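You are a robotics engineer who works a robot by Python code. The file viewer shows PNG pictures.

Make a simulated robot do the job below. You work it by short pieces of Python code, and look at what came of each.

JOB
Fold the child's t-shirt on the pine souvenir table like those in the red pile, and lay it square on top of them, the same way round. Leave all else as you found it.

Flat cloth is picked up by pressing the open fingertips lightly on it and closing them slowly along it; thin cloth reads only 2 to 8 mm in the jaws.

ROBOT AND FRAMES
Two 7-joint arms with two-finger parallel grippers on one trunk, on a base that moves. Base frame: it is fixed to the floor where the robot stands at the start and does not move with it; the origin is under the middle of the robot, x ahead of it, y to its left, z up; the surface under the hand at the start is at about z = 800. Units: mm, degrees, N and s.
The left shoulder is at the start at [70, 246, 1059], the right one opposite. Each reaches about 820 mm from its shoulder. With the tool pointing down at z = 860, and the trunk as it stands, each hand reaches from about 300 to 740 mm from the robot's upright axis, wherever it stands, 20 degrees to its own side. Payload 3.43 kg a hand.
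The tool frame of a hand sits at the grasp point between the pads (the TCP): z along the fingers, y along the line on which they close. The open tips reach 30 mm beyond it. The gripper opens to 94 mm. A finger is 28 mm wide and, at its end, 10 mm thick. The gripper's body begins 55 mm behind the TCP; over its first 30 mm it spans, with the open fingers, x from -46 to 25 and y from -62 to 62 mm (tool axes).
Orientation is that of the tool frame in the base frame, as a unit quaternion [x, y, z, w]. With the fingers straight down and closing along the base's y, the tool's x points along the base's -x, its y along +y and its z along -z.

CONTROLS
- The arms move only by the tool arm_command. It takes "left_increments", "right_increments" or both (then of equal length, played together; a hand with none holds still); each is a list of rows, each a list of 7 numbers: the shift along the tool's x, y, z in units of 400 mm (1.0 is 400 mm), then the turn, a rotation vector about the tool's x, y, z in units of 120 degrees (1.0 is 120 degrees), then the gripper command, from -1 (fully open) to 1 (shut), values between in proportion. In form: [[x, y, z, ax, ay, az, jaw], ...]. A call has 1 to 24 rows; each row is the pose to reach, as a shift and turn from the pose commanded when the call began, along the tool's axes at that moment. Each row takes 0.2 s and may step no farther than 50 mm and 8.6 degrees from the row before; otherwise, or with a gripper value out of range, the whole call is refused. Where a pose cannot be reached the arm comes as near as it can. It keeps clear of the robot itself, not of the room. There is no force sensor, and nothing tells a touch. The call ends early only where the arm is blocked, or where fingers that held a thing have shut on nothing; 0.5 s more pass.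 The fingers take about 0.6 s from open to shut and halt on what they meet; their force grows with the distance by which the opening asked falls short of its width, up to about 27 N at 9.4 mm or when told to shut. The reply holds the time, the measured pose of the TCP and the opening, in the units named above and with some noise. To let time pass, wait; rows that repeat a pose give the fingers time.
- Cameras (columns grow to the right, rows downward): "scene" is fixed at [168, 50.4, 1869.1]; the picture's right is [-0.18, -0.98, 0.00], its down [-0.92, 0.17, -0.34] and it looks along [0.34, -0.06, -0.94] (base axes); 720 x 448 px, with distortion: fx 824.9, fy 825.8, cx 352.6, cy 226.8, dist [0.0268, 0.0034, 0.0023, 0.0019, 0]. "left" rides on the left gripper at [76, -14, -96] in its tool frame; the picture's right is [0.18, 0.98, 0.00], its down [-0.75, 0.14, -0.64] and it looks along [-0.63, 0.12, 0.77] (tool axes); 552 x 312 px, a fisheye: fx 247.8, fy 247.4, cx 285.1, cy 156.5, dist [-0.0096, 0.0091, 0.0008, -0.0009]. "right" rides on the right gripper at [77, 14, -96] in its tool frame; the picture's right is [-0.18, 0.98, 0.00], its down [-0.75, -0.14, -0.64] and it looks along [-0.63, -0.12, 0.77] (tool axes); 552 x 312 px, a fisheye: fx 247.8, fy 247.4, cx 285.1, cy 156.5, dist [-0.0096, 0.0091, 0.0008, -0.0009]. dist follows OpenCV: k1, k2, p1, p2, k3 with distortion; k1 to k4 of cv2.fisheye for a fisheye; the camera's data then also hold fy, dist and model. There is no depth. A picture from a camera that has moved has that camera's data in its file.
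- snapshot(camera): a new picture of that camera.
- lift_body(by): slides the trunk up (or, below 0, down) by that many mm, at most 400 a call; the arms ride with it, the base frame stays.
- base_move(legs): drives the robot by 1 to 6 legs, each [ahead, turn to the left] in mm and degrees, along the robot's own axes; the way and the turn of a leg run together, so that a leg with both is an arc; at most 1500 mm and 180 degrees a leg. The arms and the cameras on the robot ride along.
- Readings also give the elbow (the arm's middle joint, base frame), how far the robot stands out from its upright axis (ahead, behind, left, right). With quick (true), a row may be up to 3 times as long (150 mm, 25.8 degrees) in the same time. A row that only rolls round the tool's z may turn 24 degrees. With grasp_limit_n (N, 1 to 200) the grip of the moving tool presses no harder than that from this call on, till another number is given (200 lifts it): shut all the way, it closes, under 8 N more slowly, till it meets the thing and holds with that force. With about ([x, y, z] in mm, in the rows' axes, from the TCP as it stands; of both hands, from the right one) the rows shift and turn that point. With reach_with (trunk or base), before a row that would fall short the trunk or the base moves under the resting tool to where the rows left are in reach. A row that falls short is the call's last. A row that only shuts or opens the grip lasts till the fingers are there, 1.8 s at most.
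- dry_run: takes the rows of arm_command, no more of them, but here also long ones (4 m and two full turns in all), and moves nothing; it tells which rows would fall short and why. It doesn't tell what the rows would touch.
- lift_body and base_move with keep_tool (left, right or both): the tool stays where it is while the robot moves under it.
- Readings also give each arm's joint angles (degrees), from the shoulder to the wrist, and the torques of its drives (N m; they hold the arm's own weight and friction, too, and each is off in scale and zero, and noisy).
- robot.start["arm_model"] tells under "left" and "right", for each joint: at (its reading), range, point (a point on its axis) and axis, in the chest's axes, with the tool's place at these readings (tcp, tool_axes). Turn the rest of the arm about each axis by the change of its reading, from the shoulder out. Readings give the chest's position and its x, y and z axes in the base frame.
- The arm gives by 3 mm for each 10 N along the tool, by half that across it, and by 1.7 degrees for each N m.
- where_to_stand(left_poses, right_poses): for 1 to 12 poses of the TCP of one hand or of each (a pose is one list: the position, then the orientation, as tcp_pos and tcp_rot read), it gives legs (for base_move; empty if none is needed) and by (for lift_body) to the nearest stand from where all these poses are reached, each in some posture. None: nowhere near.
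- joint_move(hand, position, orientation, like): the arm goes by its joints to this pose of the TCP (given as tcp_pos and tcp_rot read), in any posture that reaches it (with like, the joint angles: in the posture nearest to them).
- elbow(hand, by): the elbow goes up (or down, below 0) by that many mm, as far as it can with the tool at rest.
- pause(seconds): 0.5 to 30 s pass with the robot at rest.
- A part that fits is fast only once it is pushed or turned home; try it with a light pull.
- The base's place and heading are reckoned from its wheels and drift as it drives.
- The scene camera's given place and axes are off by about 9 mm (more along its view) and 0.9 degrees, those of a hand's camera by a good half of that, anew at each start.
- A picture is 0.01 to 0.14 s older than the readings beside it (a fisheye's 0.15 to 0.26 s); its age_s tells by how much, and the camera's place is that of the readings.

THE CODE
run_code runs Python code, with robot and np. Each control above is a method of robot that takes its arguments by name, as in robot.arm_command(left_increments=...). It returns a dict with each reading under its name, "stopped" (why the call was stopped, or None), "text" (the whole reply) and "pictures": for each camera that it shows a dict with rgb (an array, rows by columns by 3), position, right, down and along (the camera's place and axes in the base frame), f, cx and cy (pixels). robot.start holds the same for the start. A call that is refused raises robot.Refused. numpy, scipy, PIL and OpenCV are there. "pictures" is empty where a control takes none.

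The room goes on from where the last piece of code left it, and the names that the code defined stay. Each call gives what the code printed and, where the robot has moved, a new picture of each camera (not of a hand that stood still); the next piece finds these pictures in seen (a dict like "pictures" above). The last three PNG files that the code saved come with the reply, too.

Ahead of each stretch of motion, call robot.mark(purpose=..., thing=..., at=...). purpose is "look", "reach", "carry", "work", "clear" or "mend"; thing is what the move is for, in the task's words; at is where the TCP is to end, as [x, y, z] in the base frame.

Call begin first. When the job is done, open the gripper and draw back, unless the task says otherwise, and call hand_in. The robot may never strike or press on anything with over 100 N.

Request:
begin()

```text
The code runs in /workdir/runs/start0.
t: 0.0
left_tcp_pos: [411.8, 178.1, 987.5]
left_tcp_rot: [0.0, 1.0, 0.0, 0.0]
left_grip_width: 94.0
left_joint angles: [147.1, 45.5, 48.5, 119.4, 96.9, 93.0, -152.1]
left_joint torques: [11.44, -3.24, 6.34, -4.36, 0.02, -0.06, 0.05]
left_elbow: [205.0, 437.0, 1232.0]
right_tcp_pos: [338.5, -118.4, 967.9]
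right_tcp_rot: [-0.001, 1.0, 0.0, 0.001]
right_grip_width: 94.0
right_joint angles: [150.5, 38.8, 52.0, 131.5, -27.3, -81.9, 92.8]
right_joint torques: [9.21, -1.2, 5.76, -6.19, -0.09, 0.14, 0.08]
right_elbow: [204.0, -409.0, 1259.0]
trunk travel left (down, up): [-639.0, 201.0]
robot x, y, heading: [2.1, 0.2, 0.1]
stands out: [470.0, 270.0, 510.0, 480.0]
chest position: [0.1, 0.0, 1058.6]
chest axes: [[1.0, 0.0, -0.0001], [0.0, 1.0, 0.0], [0.0001, 0.0, 1.0]]
at 0 s; pictures: scene, right, left
```

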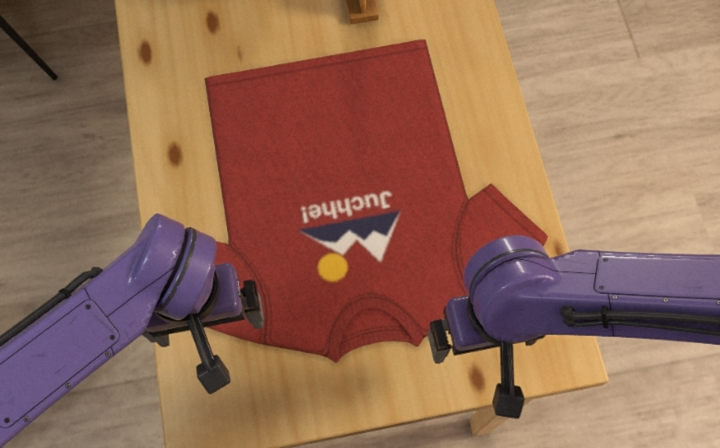

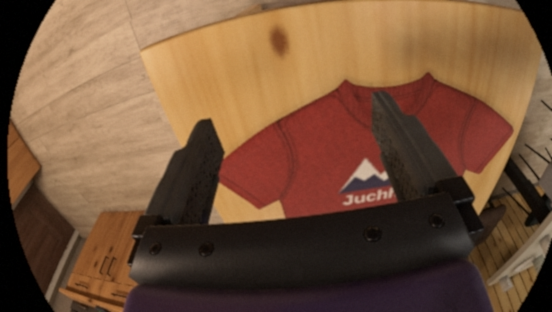

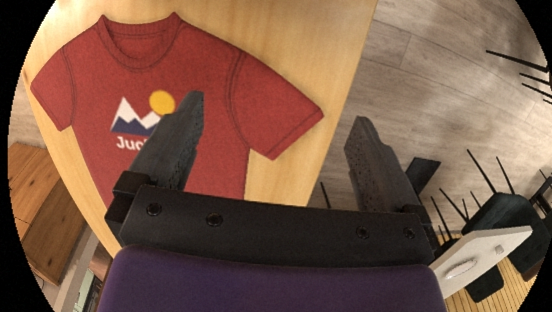

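```python
import cv2, json
from PIL import Image
s=robot.start
for k,v in s.items():
    if k not in('pictures','text'): print(k,v)
for c,p in s['pictures'].items():
    print(c,{k:(v if k!='rgb' else v.shape) for k,v in p.items()})
    Image.fromarray(p['rgb']).resize((p['rgb'].shape[1]*2,p['rgb'].shape[0]*2),Image.LANCZOS).save(f'{c}0.png')
print([m for m in dir(robot) if not m.startswith('_')])
```

```text
stopped None
t 0.0
left_tcp_pos [411.8, 178.1, 987.5]
left_tcp_rot [0.0, 1.0, 0.0, 0.0]
left_grip_width 94.0
left_joint angles [147.1, 45.5, 48.5, 119.4, 96.9, 93.0, -152.1]
left_joint torques [11.44, -3.24, 6.34, -4.36, 0.02, -0.06, 0.05]
left_elbow [205.0, 437.0, 1232.0]
right_tcp_pos [338.5, -118.4, 967.9]
right_tcp_rot [-0.001, 1.0, 0.0, 0.001]
right_grip_width 94.0
right_joint angles [150.5, 38.8, 52.0, 131.5, -27.3, -81.9, 92.8]
right_joint torques [9.21, -1.2, 5.76, -6.19, -0.09, 0.14, 0.08]
right_elbow [204.0, -409.0, 1259.0]
trunk travel left (down, up) [-639.0, 201.0]
robot x, y, heading [2.1, 0.2, 0.1]
stands out [470.0, 270.0, 510.0, 480.0]
chest position [0.1, 0.0, 1058.6]
chest axes [[1.0, 0.0, -0.0001], [0.0, 1.0, 0.0], [0.0001, 0.0, 1.0]]
arm_model {'left': {'at': [147.11, 45.53, 48.52, 119.37, 96.9, 93.03, -152.13], 'range': [[-66.0, 170.0], [-23.0, 147.0], [-147.0, 147.0], [2.0, 144.0], [-164.0, 164.0], [-164.0, 164.0], [-172.0, 172.0]], 'point': [[69.9, 177.1, 0.1], [69.9, 246.3, 0.1], [102.9, 308.3, 51.2], [205.1, 437.4, 173.1], [286.2, 361.8, 167.0], [411.6, 178.1, 119.1], [411.6, 178.1, 64.1]], 'axis': [[0.0, -1.0, 0.0], [-0.8398, 0.0, 0.5429], [-0.3803, -0.7136, -0.5883], [0.3726, 0.464, -0.8037], [-0.5512, 0.8074, 0.2106], [0.4049, 0.7655, 0.5001], [0.0002, 0.0, 1.0]], 'slides': [False, False, False, False, False, False, False], 'tcp': [411.5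, 178.1, -70.9], 'tool_axes': [[-1.0, 0.0, 0.0002], [0.0, 1.0, 0.0], [-0.0002, 0.0, -1.0]]}, 'right': {'at': [150.54, 38.76, 52.01, 131.48, -27.28, -81.92, 92.76], 'range': [[-66.0, 170.0], [-23.0, 147.0], [-147.0, 147.0], [2.0, 144.0], [-164.0, 164.0], [-164.0, 164.0], [-172.0, 172.0]], 'point': [[69.9, -177.1, 0.1], [69.9, -246.3, 0.1], [103.2, -300.6, 59.1], [204.0, -409.3, 200.5], [263.0, -317.5, 180.1], [337.9, -118.4, 99.4], [338.0, -118.4, 44.4]], 'axis': [[0.0, -1.0, 0.0], [0.8708, 0.0, -0.4916], [0.3834, -0.626, 0.6791], [-0.4969, 0.48, 0.723], [0.3293, 0.8751, -0.3546], [0.8658, 0.0437, -0.4985], [0.0019, 0.0003, -1.0]], 'slides': [False, False, False, False, False, False, False], 'tcp': [338.3, -118.4, -90.6], 'tool_axes': [[-1.0, -0.0021, -0.0019], [-0.0021, 1.0, 0.0003], [0.0019, 0.0003, -1.0]]}}
scene {'position': array([ 168. ,   50.4, 1869.1]), 'right': array([-0.1807, -0.9835,  0.    ]), 'down': array([-0.9232,  0.1696, -0.3449]), 'along': array([ 0.3392, -0.0623, -0.9386]), 'f': 824.9, 'cx': 352.6, 'cy': 226.8, 'fy': 825.8, 'dist': array([0.0268, 0.0034, 0.0023, 0.0019, 0.    ]), 'model': 'radial', 'age_s': 0.025, 'rgb': (448, 720, 3)}
right {'position': array([ 262.2, -104.4, 1064.5]), 'right': array([ 0.1799,  0.9837, -0.002 ]), 'down': array([ 0.7531, -0.1364,  0.6436]), 'along': array([ 0.6328, -0.1174, -0.7654]), 'f': 247.8, 'cx': 285.1, 'cy': 156.5, 'fy': 247.4, 'dist': array([-0.0096,  0.0091,  0.0008, -0.0009]), 'model': 'fisheye', 'age_s': 0.221, 'rgb': (312, 552, 3)}
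left {'position': array([ 334.7,  163.9, 1083.6]), 'right': array([-0.1863,  0.9825, -0.0027]), 'down': array([0.7536, 0.1447, 0.6413]), 'along': array([ 0.6305,  0.1174, -0.7673]), 'f': 247.8, 'cx': 285.1, 'cy': 156.5, 'fy': 247.4, 'dist': array([-0.0096,  0.0091,  0.0008, -0.0009]), 'model': 'fisheye', 'age_s': 0.219, 'rgb': (312, 552, 3)}
['Refused', 'start']
at 0 s; pictures: scene0.png, right0.png, left0.png
```

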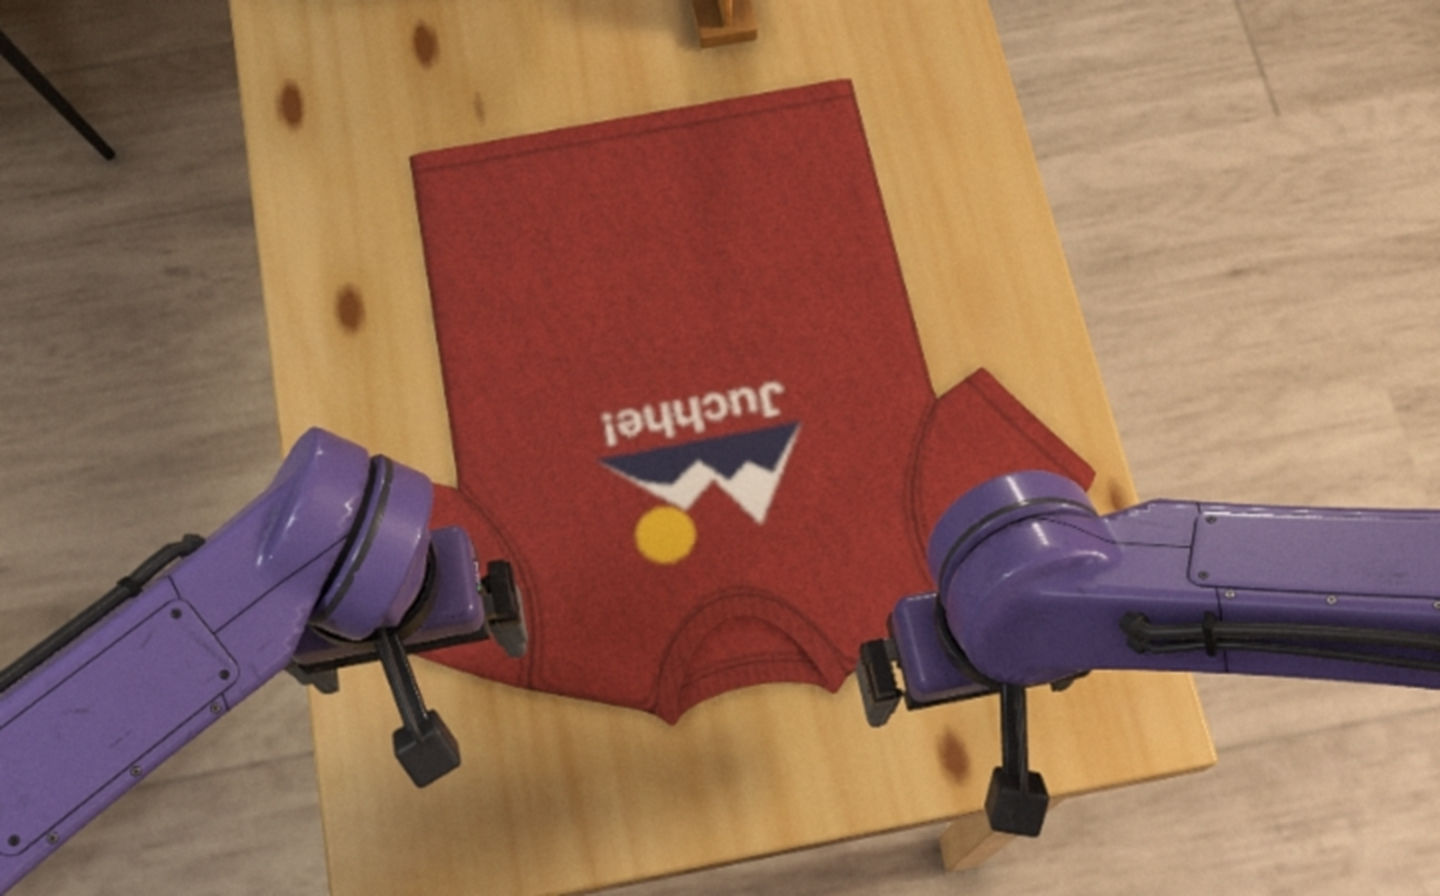

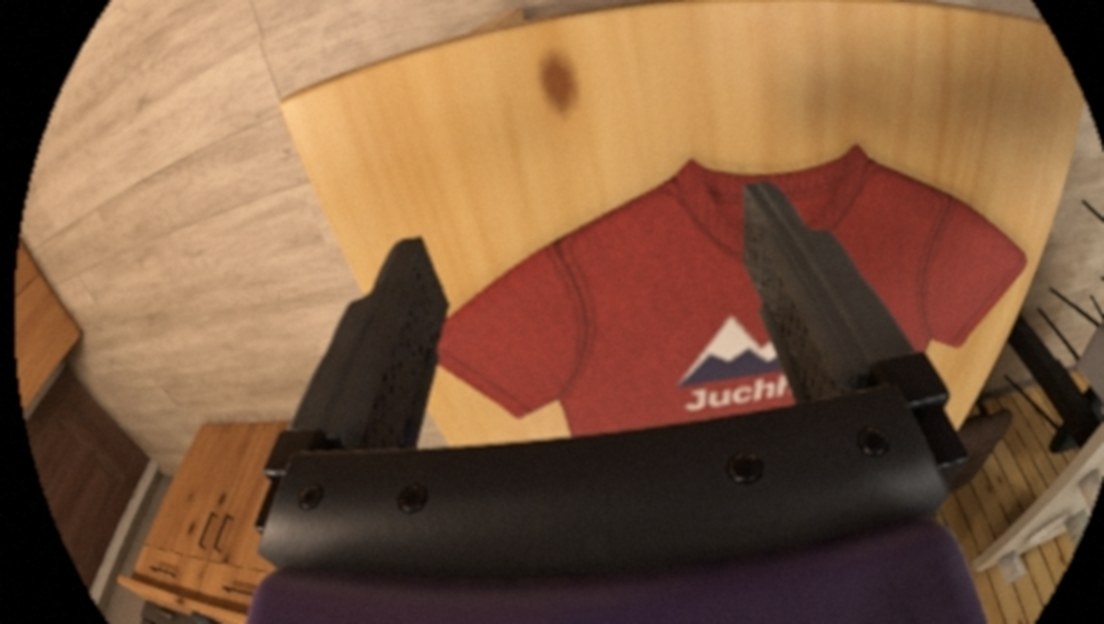

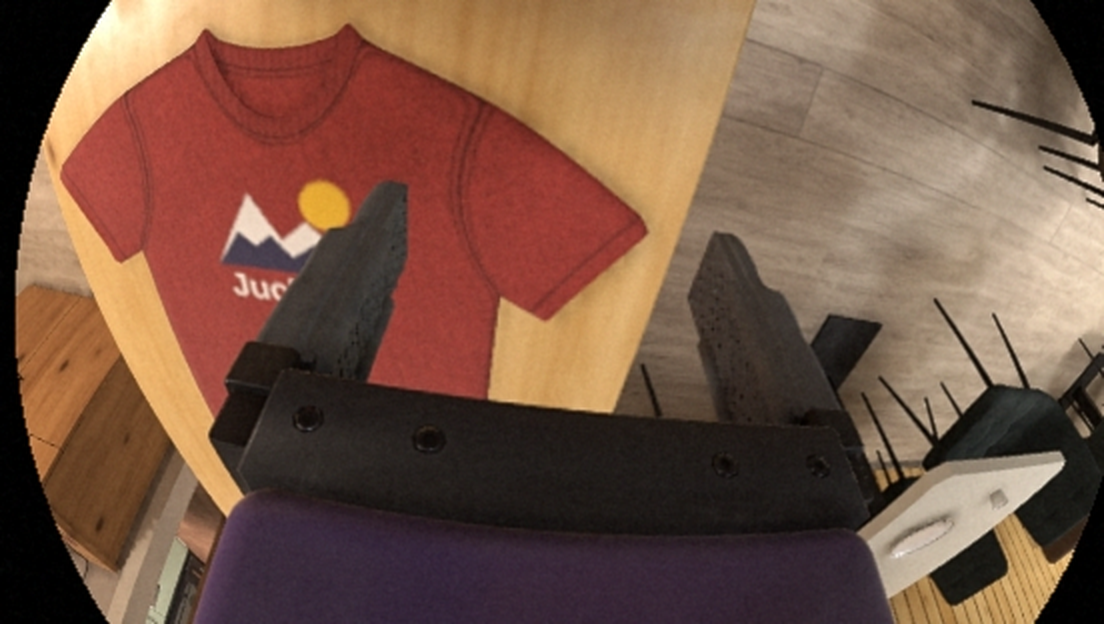

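```python
from scipy.spatial.transform import Rotation as Rot, Slerp
def Kmat(p): return np.array([[p['f'],0,p['cx']],[0,p['fy'],p['cy']],[0,0,1.]])
def Rc(p):
    M=np.array([p['right'],p['down'],p['along']],float)
    u,_,vt=np.linalg.svd(M); return u@vt
def ray(p,uv):
    uv=np.array(uv,float).reshape(-1,1,2)
    if p['model']=='fisheye':
        x=(uv[:,0,0]-p['cx'])/p['f']; y=(uv[:,0,1]-p['cy'])/p['fy']; td=np.hypot(x,y); th=td.copy(); k=p['dist']
        for _ in range(20): th=td/(1+k[0]*th**2+k[1]*th**4+k[2]*th**6+k[3]*th**8)
        d=np.stack([np.sin(th)*x/np.maximum(td,1e-9),np.sin(th)*y/np.maximum(td,1e-9),np.cos(th)],1)
    else:
        n=cv2.undistortPoints(uv,Kmat(p),np.array(p['dist'],float)).reshape(-1,2)
        d=np.c_[n,np.ones(len(n))]; d/=np.linalg.norm(d,axis=1)[:,None]
    return d@Rc(p)
def onz(p,uv,z):
    d=ray(p,uv); o=np.array(p['position'],float)
    return o+d*((z-o[2])/d[:,2])[:,None]
def proj(p,P):
    P=np.array(P,float).reshape(-1,3); c=(P-np.array(p['position']))@Rc(p).T; k=p['dist']
    if p['model']=='fisheye':
        r=np.hypot(c[:,0],c[:,1]); th=np.arctan2(r,c[:,2]); td=th*(1+k[0]*th**2+k[1]*th**4+k[2]*th**6+k[3]*th**8)
        x=td*c[:,0]/np.maximum(r,1e-9); y=td*c[:,1]/np.maximum(r,1e-9)
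    else:
        a=c[:,0]/c[:,2]; b=c[:,1]/c[:,2]; r2=a*a+b*b; f=1+k[0]*r2+k[1]*r2**2+k[4]*r2**3
        x=a*f+2*k[2]*a*b+k[3]*(r2+2*a*a); y=b*f+k[2]*(r2+2*b*b)+2*k[3]*a*b
        x[c[:,2]<=0]=-99
    return np.stack([x*p['f']+p['cx'],y*p['fy']+p['cy']],1)
def tri(obs):
    A=np.zeros((3,3));b=np.zeros(3);L=[]
    for p,uv in obs:
        d=ray(p,uv)[0]; o=np.array(p['position']); M=np.eye(3)-np.outer(d,d); A+=M;b+=M@o;L.append((M,o))
    X=np.linalg.solve(A,b); return X,[round(float(np.linalg.norm(M@(X-o))),1) for M,o in L]
def ortho(p,z,xr=(200,1000),yr=(-400,400),sc=1.0,grid=50,name=None):
    xs=np.arange(xr[1],xr[0],-1/sc); ys=np.arange(yr[1],yr[0],-1/sc)
    X,Y=np.meshgrid(xs,ys,indexing='ij')
    uv=proj(p,np.stack([X.ravel(),Y.ravel(),np.full(X.size,z)],1)).reshape(X.shape+(2,)).astype(np.float32)
    im=cv2.remap(p['rgb'],uv[...,0],uv[...,1],cv2.INTER_CUBIC).copy()
    if grid:
        ov=im.copy()
        for x in range(int(np.ceil(xr[0]/grid))*grid,xr[1],grid):
            r=int(round((xr[1]-x)*sc)); cv2.line(ov,(0,r),(im.shape[1],r),(0,255,255),1); cv2.putText(im,str(x),(2,r-2),0,0.4,(255,255,255),1);cv2.putText(ov,str(x),(2,r-2),0,0.4,(255,255,255),1)
        for y in range(int(np.ceil(yr[0]/grid))*grid,yr[1],grid):
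            c=int(round((yr[1]-y)*sc)); cv2.line(ov,(c,0),(c,im.shape[0]),(0,255,255),1); cv2.putText(im,str(y),(c+2,12),0,0.4,(255,255,255),1);cv2.putText(ov,str(y),(c+2,12),0,0.4,(255,255,255),1)
        im=cv2.addWeighted(im,0.75,ov,0.25,0)
    if name: Image.fromarray(im).save(name)
    return im
def big(p,name,k=2,box=None):
    im=Image.fromarray(p['rgb'])
    if box: im=im.crop(box)
    im.resize((int(im.width*k),int(im.height*k)),Image.LANCZOS).save(name)
S0,R0,L0=[s['pictures'][c] for c in('scene','right','left')]
h=lambda u,v:(u/2-.25,v/2-.25)
print('collarL',tri([(S0,h(673,724)),(R0,h(857,145)),(L0,h(349,23))]))
print('collarR',tri([(S0,h(836,692)),(R0,h(691,159)),(L0,h(205,29))]))
print('pitR',tri([(S0,h(936,398)),(R0,h(562,398)),(L0,h(143,251))]))
print('slR low',tri([(S0,h(981,368)),(R0,h(519,417)),(L0,h(123,263))]))
print('pitL',tri([(S0,h(458,487)),(R0,h(930,340)),(L0,h(499,296))]))
print('tab corner',tri([(S0,h(1216,762)),(R0,h(279,101))]))
print('slL', tri([(R0,h(1026,261)),(L0,h(649,230))]))
ortho(S0,800,(150,1100),(-450,400),1.0,name='o0.png')
ortho(L0,800,(150,1100),(-450,400),1.0,name='o1.png')
ortho(R0,800,(150,1100),(-450,400),1.0,name='o2.png')
```

```text
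collarL (array([373.65500107,  41.8826648 , 811.84936191]), [7.7, 3.9, 5.0])
collarR (array([375.45036287, -64.13384001, 808.04021465]), [9.4, 6.9, 3.7])
pitR (array([ 563.78965307, -175.92522356,  805.83177004]), [8.9, 8.7, 0.4])
slR low (array([ 582.08936834, -214.63177287,  804.78723817]), [6.7, 6.3, 0.4])
pitL (array([553.39648026, 152.18097165, 813.81250376]), [4.0, 2.1, 2.7])
tab corner (array([ 293.38423037, -322.67954724,  746.46627208]), [0.9, 0.9])
slL (array([478.27896032, 240.14304156, 816.42290112]), [0.3, 0.3])
at 0 s; pictures: o0.png, o1.png, o2.png
```

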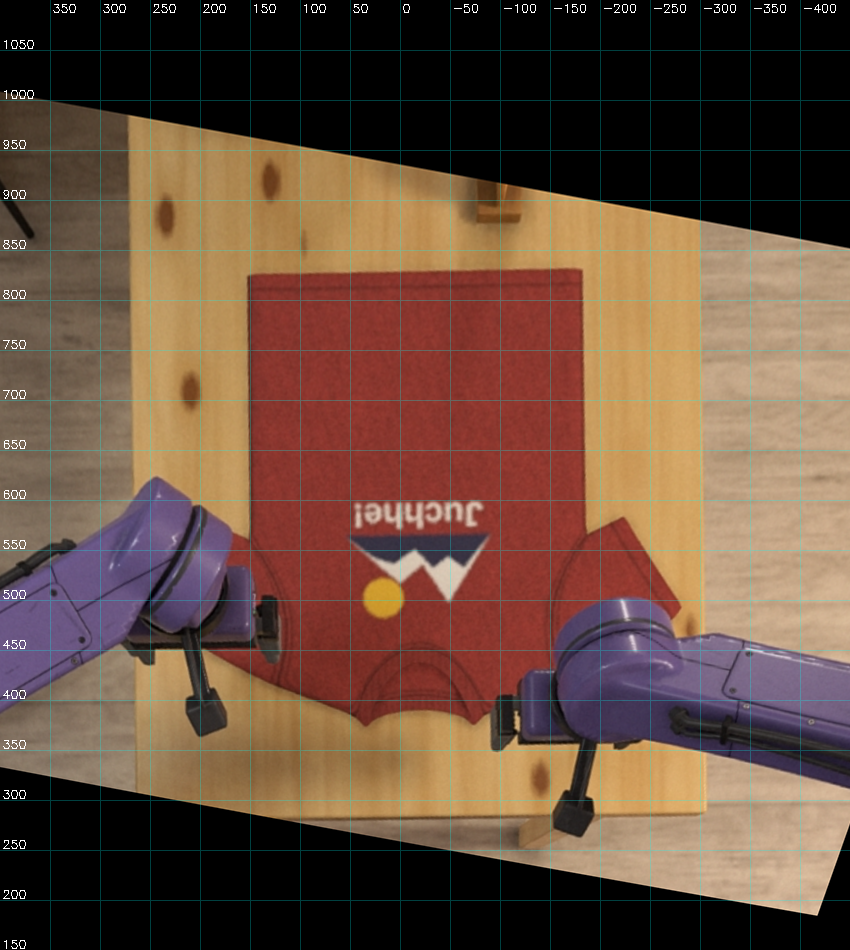

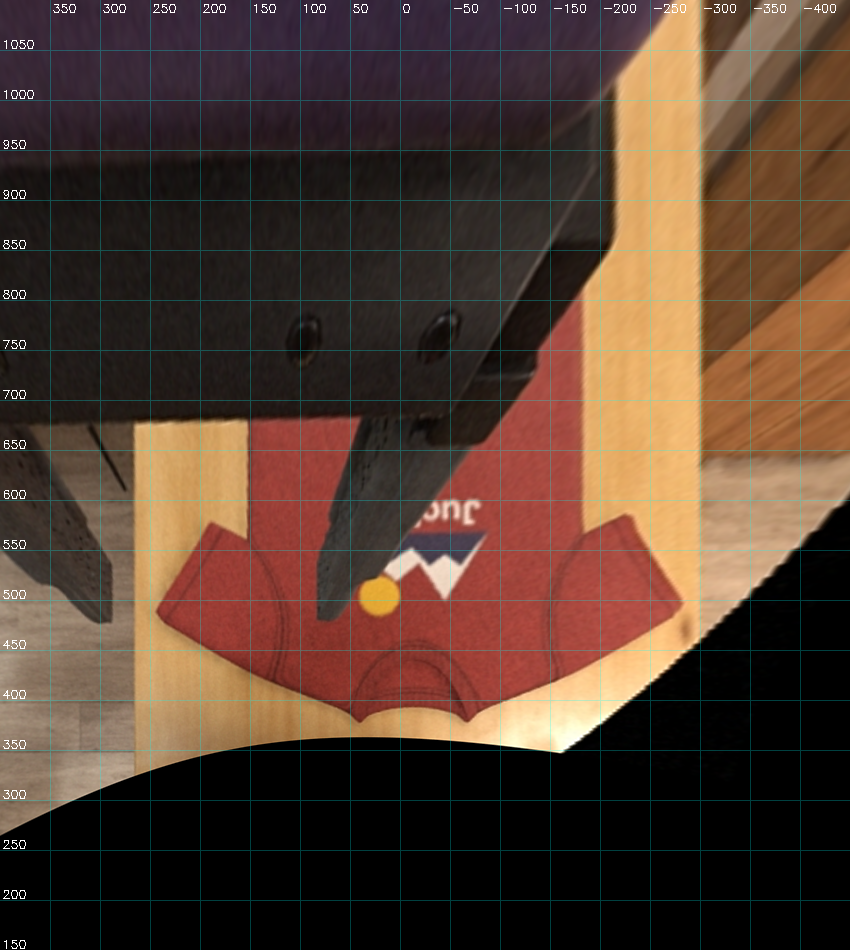

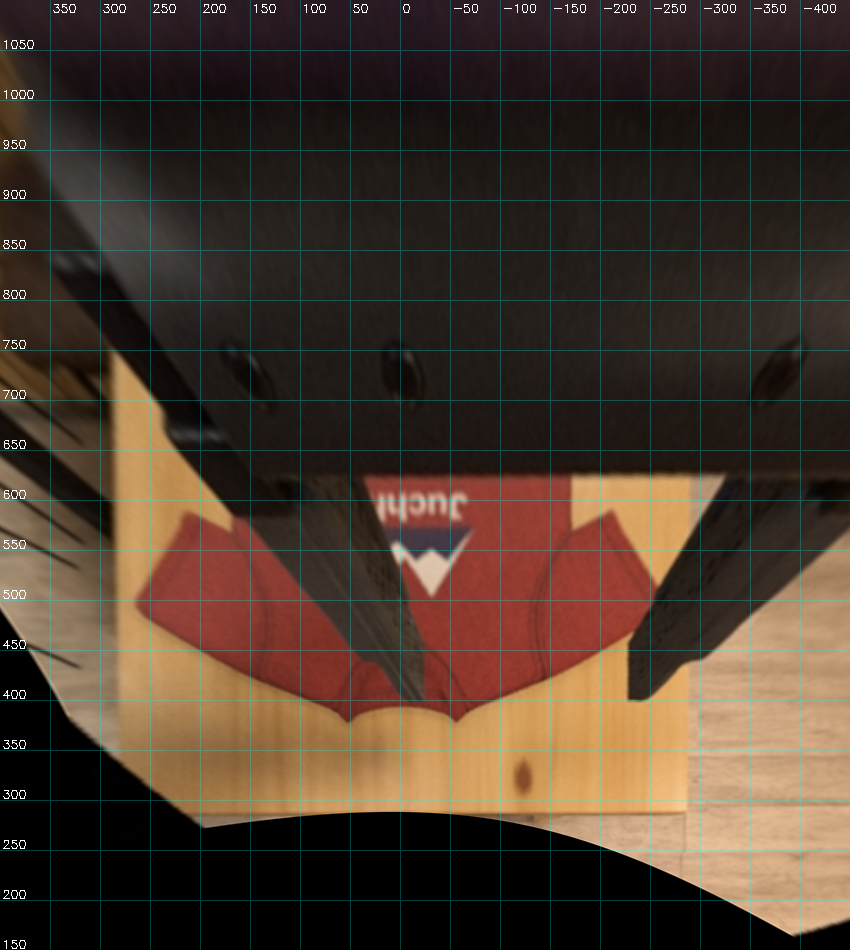

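```python
import time
R_DOWN=Rot.from_quat([0,1,0,0])
cmd={h_:{'p':np.array(s[h_+'_tcp_pos'],float),'R':Rot.from_quat(s[h_+'_tcp_rot']),'g':-1.0} for h_ in('left','right')}
last=s
def gw(w): return float(np.clip(1-2*w/94.,-1,1))
def ori(yaw=0,pitch=0,roll=0):
    # down-pointing tool; yaw about z, then pitch (+ = fingers forward), roll (+ = fingers to the left), before the yaw
    return Rot.from_euler('z',yaw,degrees=True)*Rot.from_euler('y',-pitch,degrees=True)*Rot.from_euler('x',roll,degrees=True)*R_DOWN
def rows_of(hand,poses):
    c=cmd[hand]; out=[]
    for p,R,g in poses:
        out.append([*(c['R'].inv().apply(np.array(p)-c['p'])/400),*(np.degrees((c['R'].inv()*R).as_rotvec())/120),float(g)])
    return [[float(x) for x in r] for r in out]
def show(r):
    print('t',r['t'],'stopped',r['stopped'])
    for h_ in('left','right'):
        R=Rot.from_quat(r[h_+'_tcp_rot'])
        print(' ',h_,r[h_+'_tcp_pos'],'err',np.round(np.array(r[h_+'_tcp_pos'])-cmd[h_]['p'],1),'rot err',round(np.degrees((R*cmd[h_]['R'].inv()).magnitude()),1),'w',r[h_+'_grip_width'],'q',r[h_+'_joint angles'],'tq',r[h_+'_joint torques'],'elb',r[h_+'_elbow'])
    print('  base',r['robot x, y, heading'],'chest',r['chest position'])
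def sync(hand=None):
    for h_ in([hand] if hand else('left','right')):
        cmd[h_]['p']=np.array(last[h_+'_tcp_pos'],float); cmd[h_]['R']=Rot.from_quat(last[h_+'_tcp_rot'])
def play(left=None,right=None,verbose=True,**kw):
    global last
    n=len(left or right); i=0
    nch=int(np.ceil(n/24)); per=int(np.ceil(n/nch))
    while i<n:
        a={}
        if left: a['left_increments']=rows_of('left',left[i:i+per])
        if right: a['right_increments']=rows_of('right',right[i:i+per])
        r=robot.arm_command(**a,**kw); last=r
        for h_,L in(('left',left),('right',right)):
            if L:
                p,R,g=L[i:i+per][-1]; cmd[h_]={'p':np.array(p,float),'R':R,'g':g}
        i+=per
        if r['stopped']:
            print('STOPPED',r['text']); break
    if verbose: show(r)
    return r
def seg(a,b,n=None,v=40,w=7.5,ease=True):
    (p0,R0_,g0),(p1,R1,g1)=a,b; p0=np.array(p0,float);p1=np.array(p1,float)
    if n is None: n=nseg(a,b,v,w,ease)
    sl=Slerp([0,1],Rot.concatenate([R0_,R1])); out=[]
    for i in range(1,n+1):
        t=i/n
        if ease: t=0.5*t+0.5*(0.5-0.5*np.cos(np.pi*t))
        t=min(t,1)
        out.append((p0+(p1-p0)*t,sl(t),g0+(g1-g0)*t))
    return out
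def nseg(a,b,v=40,w=7.5,ease=True):
    k=1.29 if ease else 1
    return max(1,int(np.ceil(k*max(np.linalg.norm(np.array(b[0])-np.array(a[0]))/v,np.degrees((b[1]*a[1].inv()).magnitude())/w))))
def cur(hand): c=cmd[hand]; return (c['p'].copy(),c['R'],c['g'])
def dry(left=None,right=None):
    a={}
    if left: a['left_increments']=rows_of('left',left)
    if right: a['right_increments']=rows_of('right',right)
    r=robot.dry_run(**a); print(r['text']); return r
tgt=([480,-90,1130],ori(10,40),-1)
P=seg(cur('right'),tgt); print(len(P)); dry(right=P)
```

```text
8
every row is in reach
at 0 s; pictures: scene
```

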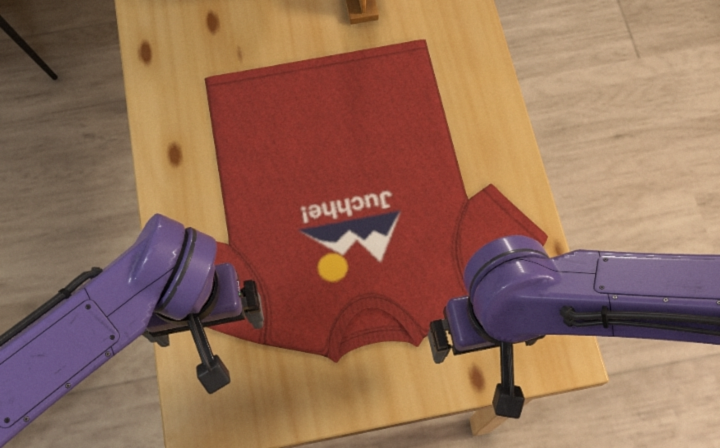

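```python
robot.mark(purpose='look',thing='red pile',at=[480,-90,1130])
r=play(right=P)
R1=robot.snapshot(camera='right')['pictures']['right']
Image.fromarray(R1['rgb'][::-1,::-1]).resize((552*3,312*3),Image.LANCZOS).save('r1.png')
```

```text
t 2.2 stopped None
  left [411.9, 178.2, 987.4] err [ 0.1  0.1 -0.1] rot err 0.0 w 94.0 q [147.0, 45.5, 48.5, 119.4, 96.9, 93.0, -152.1] tq [11.33, -2.92, 6.29, -4.52, 0.04, -0.1, 0.03] elb [205.0, 437.0, 1232.0]
  right [480.1, -90.1, 1129.9] err [ 0.1 -0.1 -0.1] rot err 0.3 w 94.0 q [155.3, 36.7, 60.0, 115.2, -53.2, -74.8, 83.0] tq [10.29, -1.13, 5.98, -7.59, -0.67, 0.29, 0.12] elb [187.0, -399.0, 1278.0]
  base [2.1, 0.2, 0.1] chest [0.1, 0.1, 1059.0]
at 2 s; pictures: scene, right, r1.png
```

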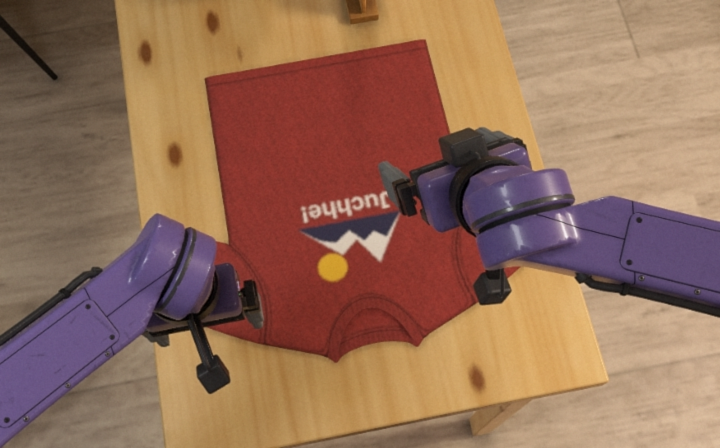

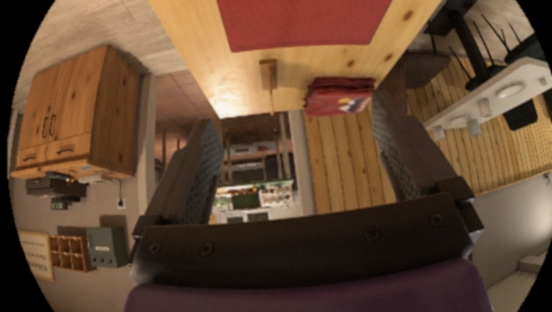

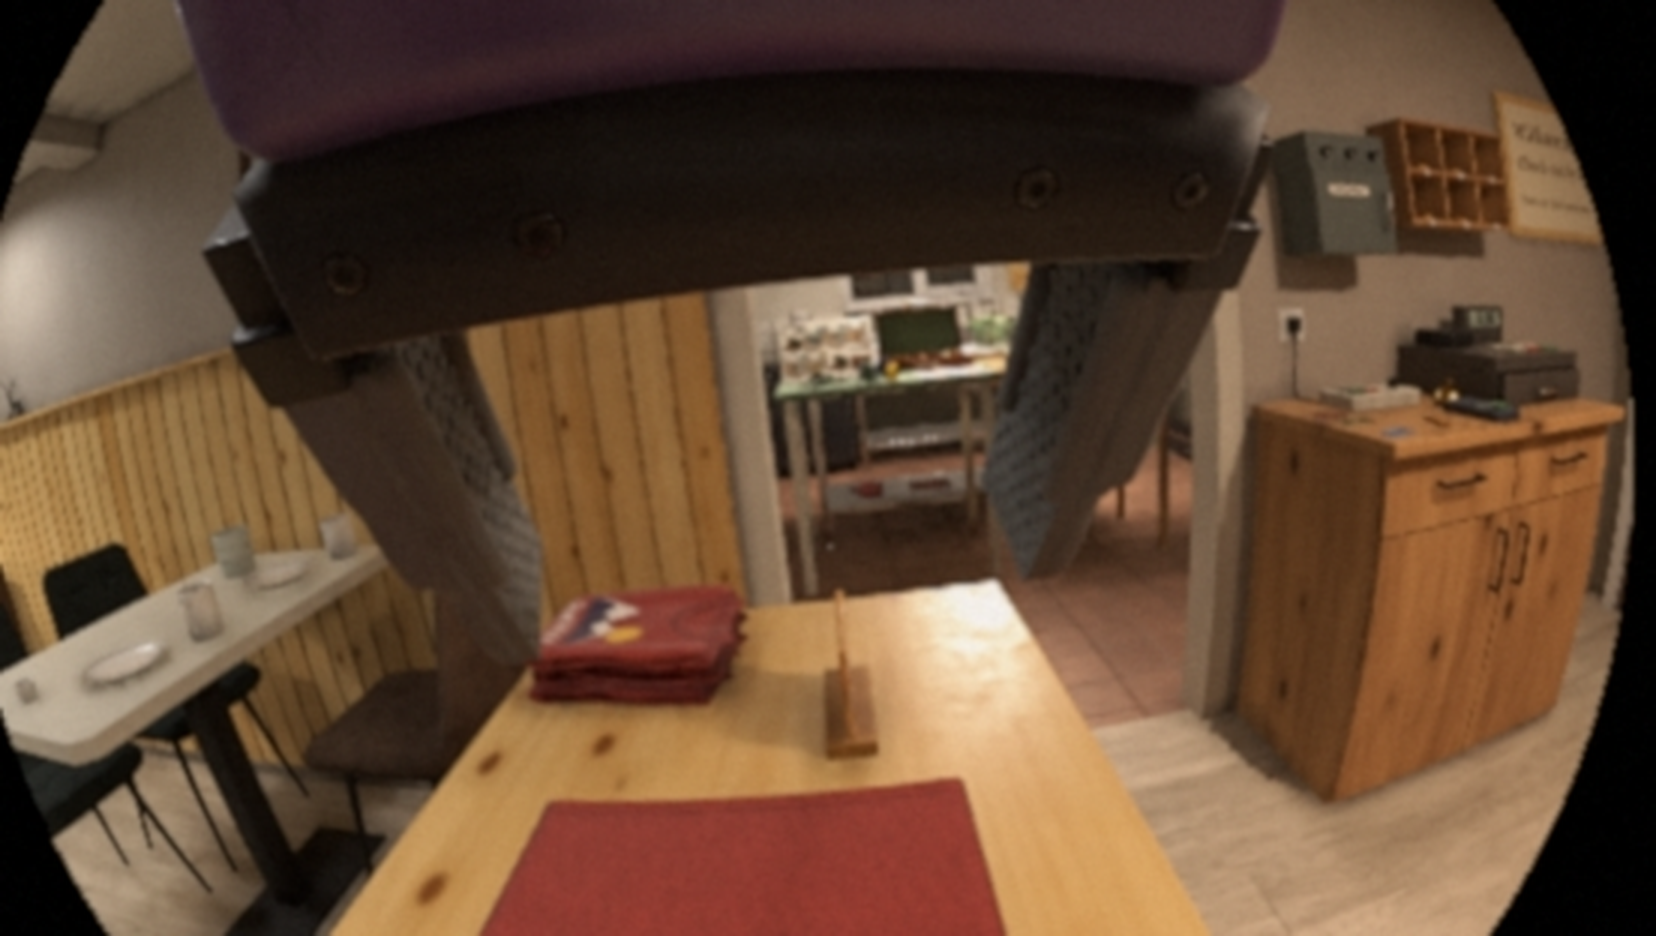

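```python
snaps=[robot.snapshot(camera='right')['pictures']['right'] for _ in range(6)]
R1a=dict(R1); R1a['rgb']=np.mean([q['rgb'].astype(float) for q in snaps],0).astype(np.uint8)
Image.fromarray(R1a['rgb'][::-1,::-1]).crop((160,170,300,260)).resize((1400,900),Image.BICUBIC).save('r1.png')
ortho(R1a,800,(700,1500),(-450,450),1.0,name='o0.png')
ortho(R1a,850,(800,1400),(-200,400),1.5,name='o1.png')
print(R1['position'])
```

```text
[ 359.3  -96.7 1155.1]
at 2 s; pictures: r1.png, o0.png, o1.png
```

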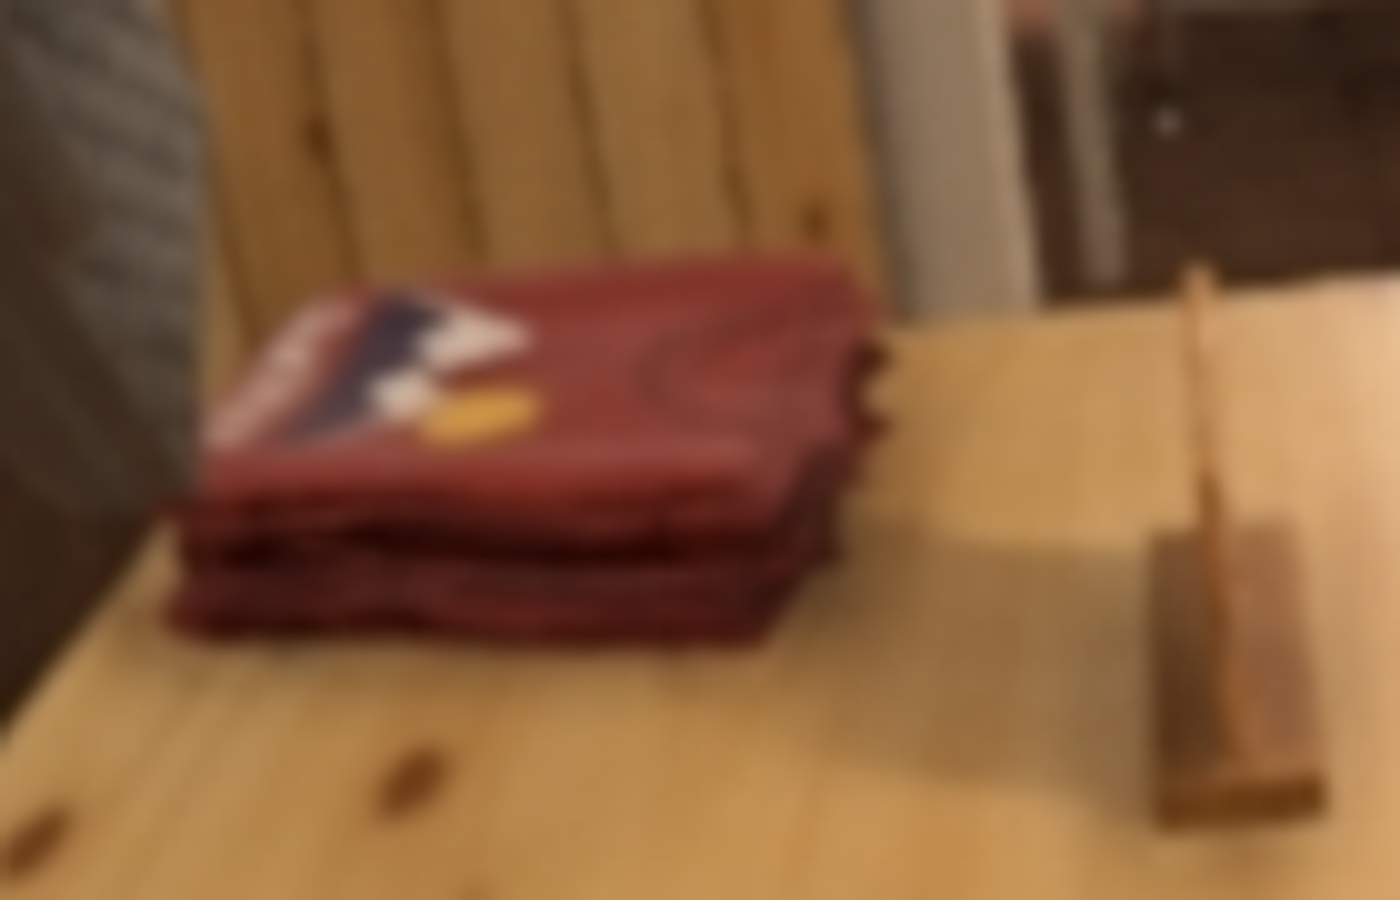

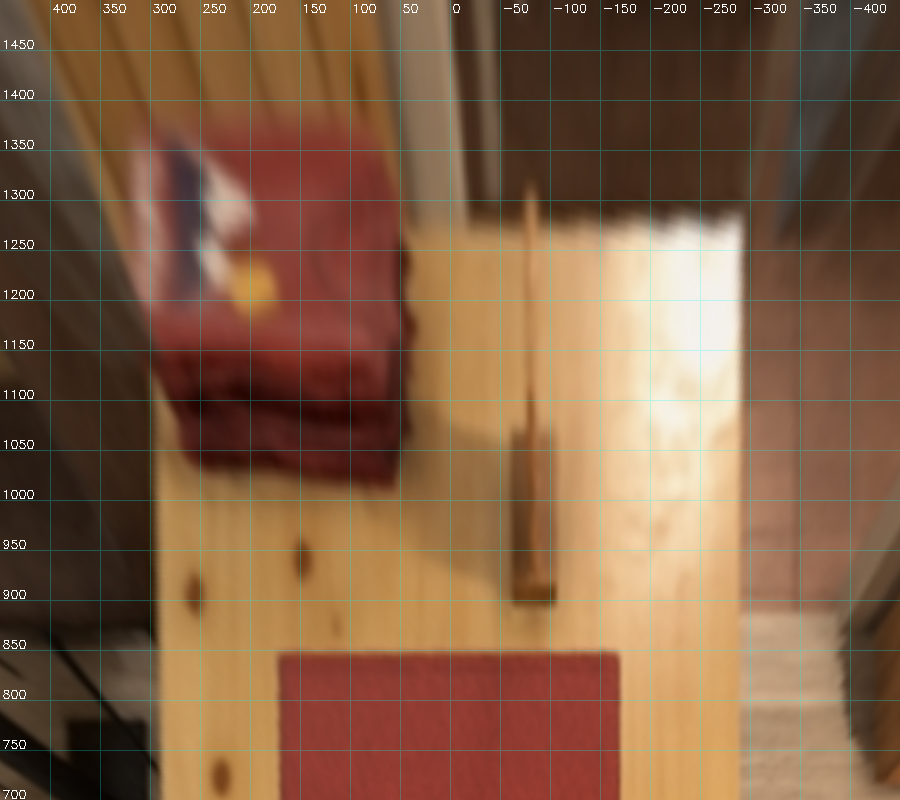

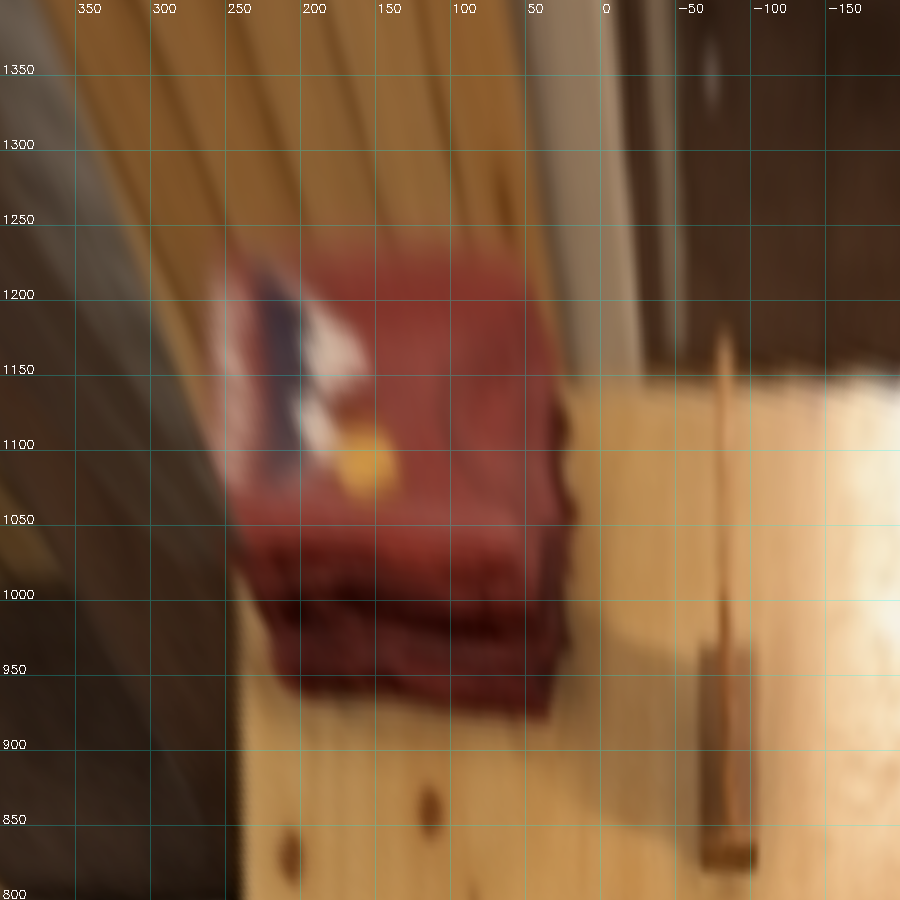

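```python
from scipy.optimize import least_squares
def patch(p,c,z,r=30,sc=1.5):
    return ortho(p,z,(c[0]-r,c[0]+r),(c[1]-r,c[1]+r),sc,grid=0)
def feat_img(im):
    f=im.astype(np.float32)+5
    return cv2.GaussianBlur(np.log(f[...,1]),(0,0),1.5)
def match(pref,c,p,z=803,r=18,sr=28,sc=1.5):
    T=feat_img(patch(pref,c,z,r,sc)); I=feat_img(patch(p,c,z,r+sr,sc))
    m=cv2.matchTemplate(I,T,cv2.TM_CCOEFF_NORMED); _,mx,_,(j,i)=cv2.minMaxLoc(m)
    if i in(0,m.shape[0]-1) or j in(0,m.shape[1]-1): return None,0,None
    di=0.5*(m[i-1,j]-m[i+1,j])/(m[i-1,j]-2*m[i,j]+m[i+1,j]); dj=0.5*(m[i,j-1]-m[i,j+1])/(m[i,j-1]-2*m[i,j]+m[i,j+1])
    d=np.array([sr-(i+di)/sc,sr-(j+dj)/sc])
    return proj(p,[c[0]+d[0],c[1]+d[1],z])[0],mx,d
S1=seen['scene']
F={'collL':(382,36),'collR':(382,-73),'sun':(503,17),'peak':(505,-49),'mtR':(563,-82),'mtL':(562,45),'pitR':(568,-187),'cuffR':(578,-222),'hemL':(822,148),'hemR':(828,-178),'k1':(322,-140),'k2':(709,210),'k3':(883,234),'k4':(919,130),'tc':(290,-300),'J':(587,-70)}
for n,c in F.items():
    o=[]
    for nm,p in(('L0',L0),('R0',R0),('R1',R1a)):
        uv,mx,d=match(S0,c,p)
        o.append((nm,None if uv is None else (np.round(d,1).tolist(),round(mx,2))))
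    print(n,o)
big(R0,'a.png',4,(130,60,450,250)); big(L0,'b.png',4,(100,60,420,250))
```

```text
collL [('L0', ([3.799999952316284, 7.800000190734863], 0.99)), ('R0', ([3.5999999046325684, 15.699999809265137], 0.99)), ('R1', None)]
collR [('L0', ([2.799999952316284, 8.5], 0.98)), ('R0', ([2.4000000953674316, 16.299999237060547], 0.99)), ('R1', None)]
sun [('L0', ([0.5, 5.300000190734863], 0.95)), ('R0', ([-14.199999809265137, -27.299999237060547], 0.43)), ('R1', None)]
peak [('L0', ([1.2000000476837158, 5.599999904632568], 1.0)), ('R0', ([3.4000000953674316, 15.600000381469727], 1.0)), ('R1', None)]
mtR [('L0', ([0.6000000238418579, 4.900000095367432], 0.99)), ('R0', ([4.699999809265137, 14.899999618530273], 0.98)), ('R1', None)]
mtL [('L0', None), ('R0', ([6.800000190734863, -25.200000762939453], 0.65)), ('R1', None)]
pitR [('L0', ([-1.0, 6.599999904632568], 0.99)), ('R0', ([0.800000011920929, 14.899999618530273], 0.99)), ('R1', None)]
cuffR [('L0', ([1.7000000476837158, 0.30000001192092896], 0.99)), ('R0', ([2.0, 12.800000190734863], 0.99)), ('R1', None)]
hemL [('L0', ([1.0, 17.299999237060547], 0.22)), ('R0', ([-26.299999237060547, 7.0], 0.83)), ('R1', ([18.399999618530273, 16.5], 0.98))]
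hemR [('L0', ([23.399999618530273, 9.199999809265137], 0.74)), ('R0', ([11.199999809265137, 1.600000023841858], 0.4)), ('R1', ([13.5, 13.199999809265137], 0.98))]
k1 [('L0', None), ('R0', ([1.2999999523162842, 17.0], 1.0)), ('R1', None)]
k2 [('L0', ([0.30000001192092896, -9.5], 0.33)), ('R0', ([-25.0, -8.899999618530273], 0.48)), ('R1', ([12.5, 17.100000381469727], 0.99))]
k3 [('L0', None), ('R0', None), ('R1', ([18.799999237060547, 18.399999618530273], 0.98))]
k4 [('L0', ([4.599999904632568, 9.399999618530273], 0.53)), ('R0', ([-8.0, -12.300000190734863], 0.12)), ('R1', ([18.799999237060547, 16.100000381469727], 0.98))]
tc [('L0', None), ('R0', ([0.6000000238418579, 22.200000762939453], 0.84)), ('R1', None)]
J [('L0', ([0.20000000298023224, 4.5], 1.0)), ('R0', ([5.0, 14.899999618530273], 0.97)), ('R1', None)]
at 2 s; pictures: a.png, b.png
```

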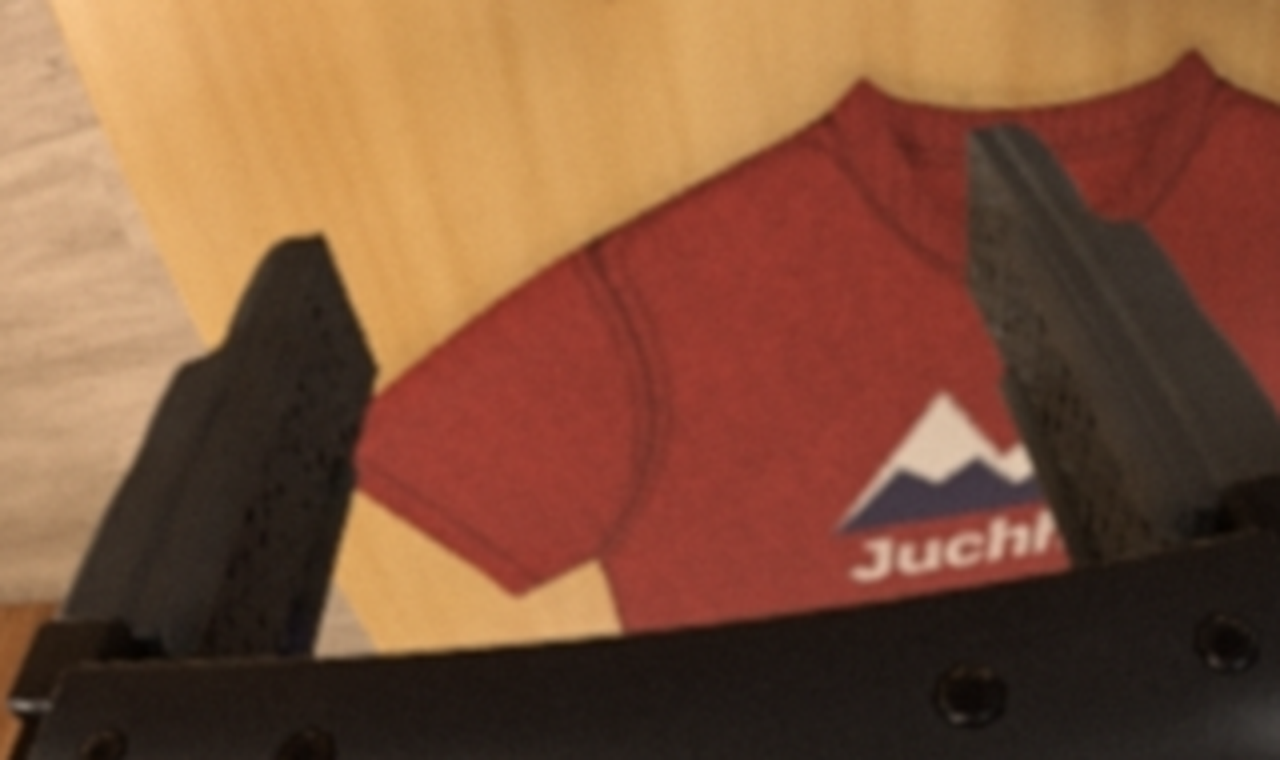

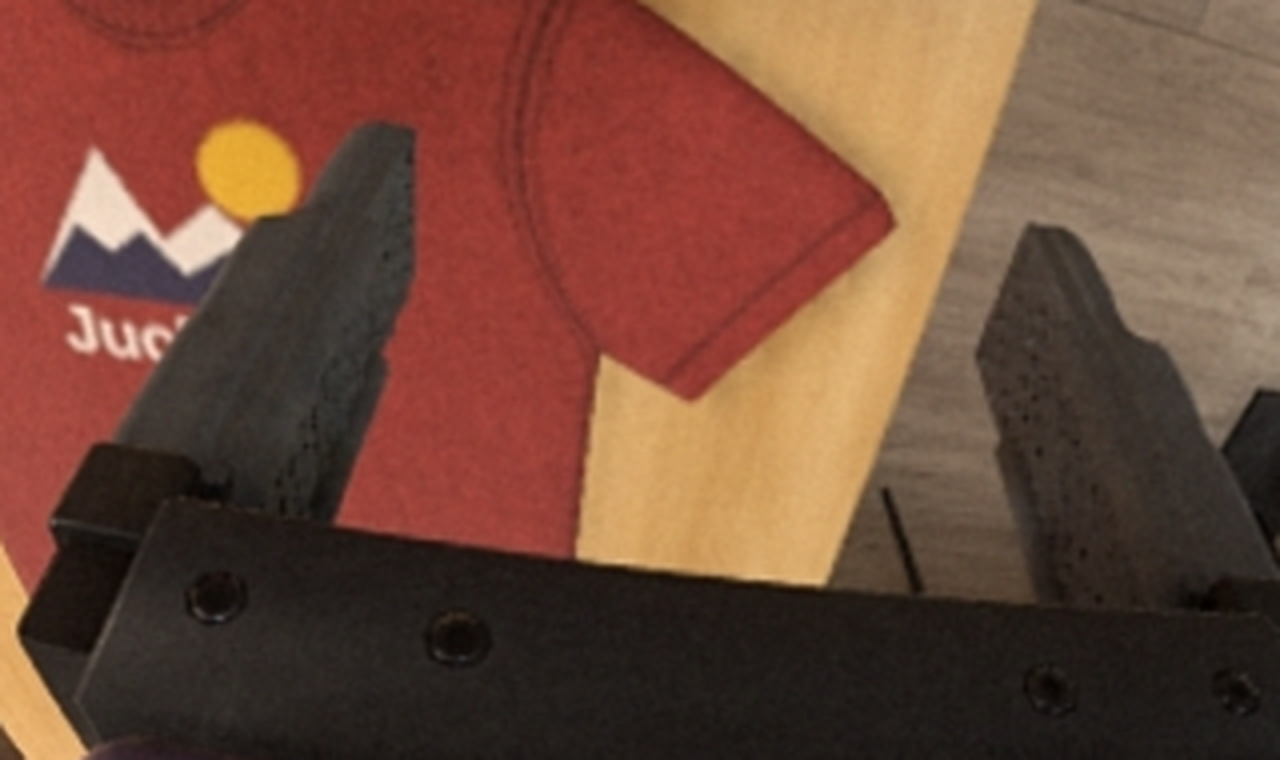

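```python
def toolcam(hand):
    if hand=='left': d=dict(position=np.array([76,-14,-96.]))
    else: d=dict(position=np.array([77,14,-96.]))
    p=s['pictures'][hand]; R=Rot.from_quat(s[hand+'_tcp_rot']); t=np.array(s[hand+'_tcp_pos'])
    q=dict(p); q['position']=R.inv().apply(p['position']-t)
    for k in('right','down','along'): q[k]=R.inv().apply(p[k])
    return q
tips=np.array([[14,-47,30],[-14,-47,30],[14,47,30],[-14,47,30.]])
for h_ in('left','right'):
    q=toolcam(h_); print(h_,q['position'],np.round(proj(q,tips),1).tolist())
def o2(yaw,pitch=0,roll=0):
    # yaw first, then tilt about the base axes
    return Rot.from_euler('y',-pitch,degrees=True)*Rot.from_euler('x',roll,degrees=True)*Rot.from_euler('z',yaw,degrees=True)*R_DOWN
def test(hand,way):
    a=cur(hand);P=[]
    for b in way:
        P+=seg(a,b,n=3,ease=False); a=b
    print(hand,end=': '); dry(**{hand:P})
for hand,y,yaws in(('left',130,(90,-90)),('right',-150,(90,-90))):
    for yw in yaws:
        print(yw,end=' ')
        test(hand,[([450,y,900],o2(yw),0),([450,y,832],o2(yw),0),([440,y,1100],o2(yw,0),1),([300,y,1220],o2(yw,10),1),([450,y,1050],o2(yw,10),1),([700,y,850],o2(yw,10),1),([750,y,850],o2(yw,25),1)])
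```

```text
left [ 77.1 -14.2 -96.1] [[208.4, 89.7], [207.6, 129.6], [365.3, 116.3], [350.3, 151.5]]
right [ 76.07849524  14.1523785  -96.7523785 ] [[205.2, 113.6], [220.0, 149.0], [362.3, 87.9], [362.9, 128.0]]
90 left: every row is in reach
-90 left: left hand would fall short: row 1, 2, 3, 4, 5, 6, 7, 8, 9, 10, 11, 12, 13, 14, 15, 16, 17, 18, 19, 20, 21 (row 1: joint 7 at its end (1 is at the shoulder); short by 7.0 mm and 6.0 degrees; another posture of the arm reaches the last pose; with reach_with the robot looks for a place from which the rows are in reach)
90 right: every row is in reach
-90 right: right hand would fall short: row 11, 12, 13, 14 (row 11: joint 1, 7 at its end (1 is at the shoulder); short by 47.0 mm and 3.0 degrees; another posture of the arm reaches the last pose; with reach_with the robot looks for a place from which the rows are in reach)
at 2 s; pictures: scene
```

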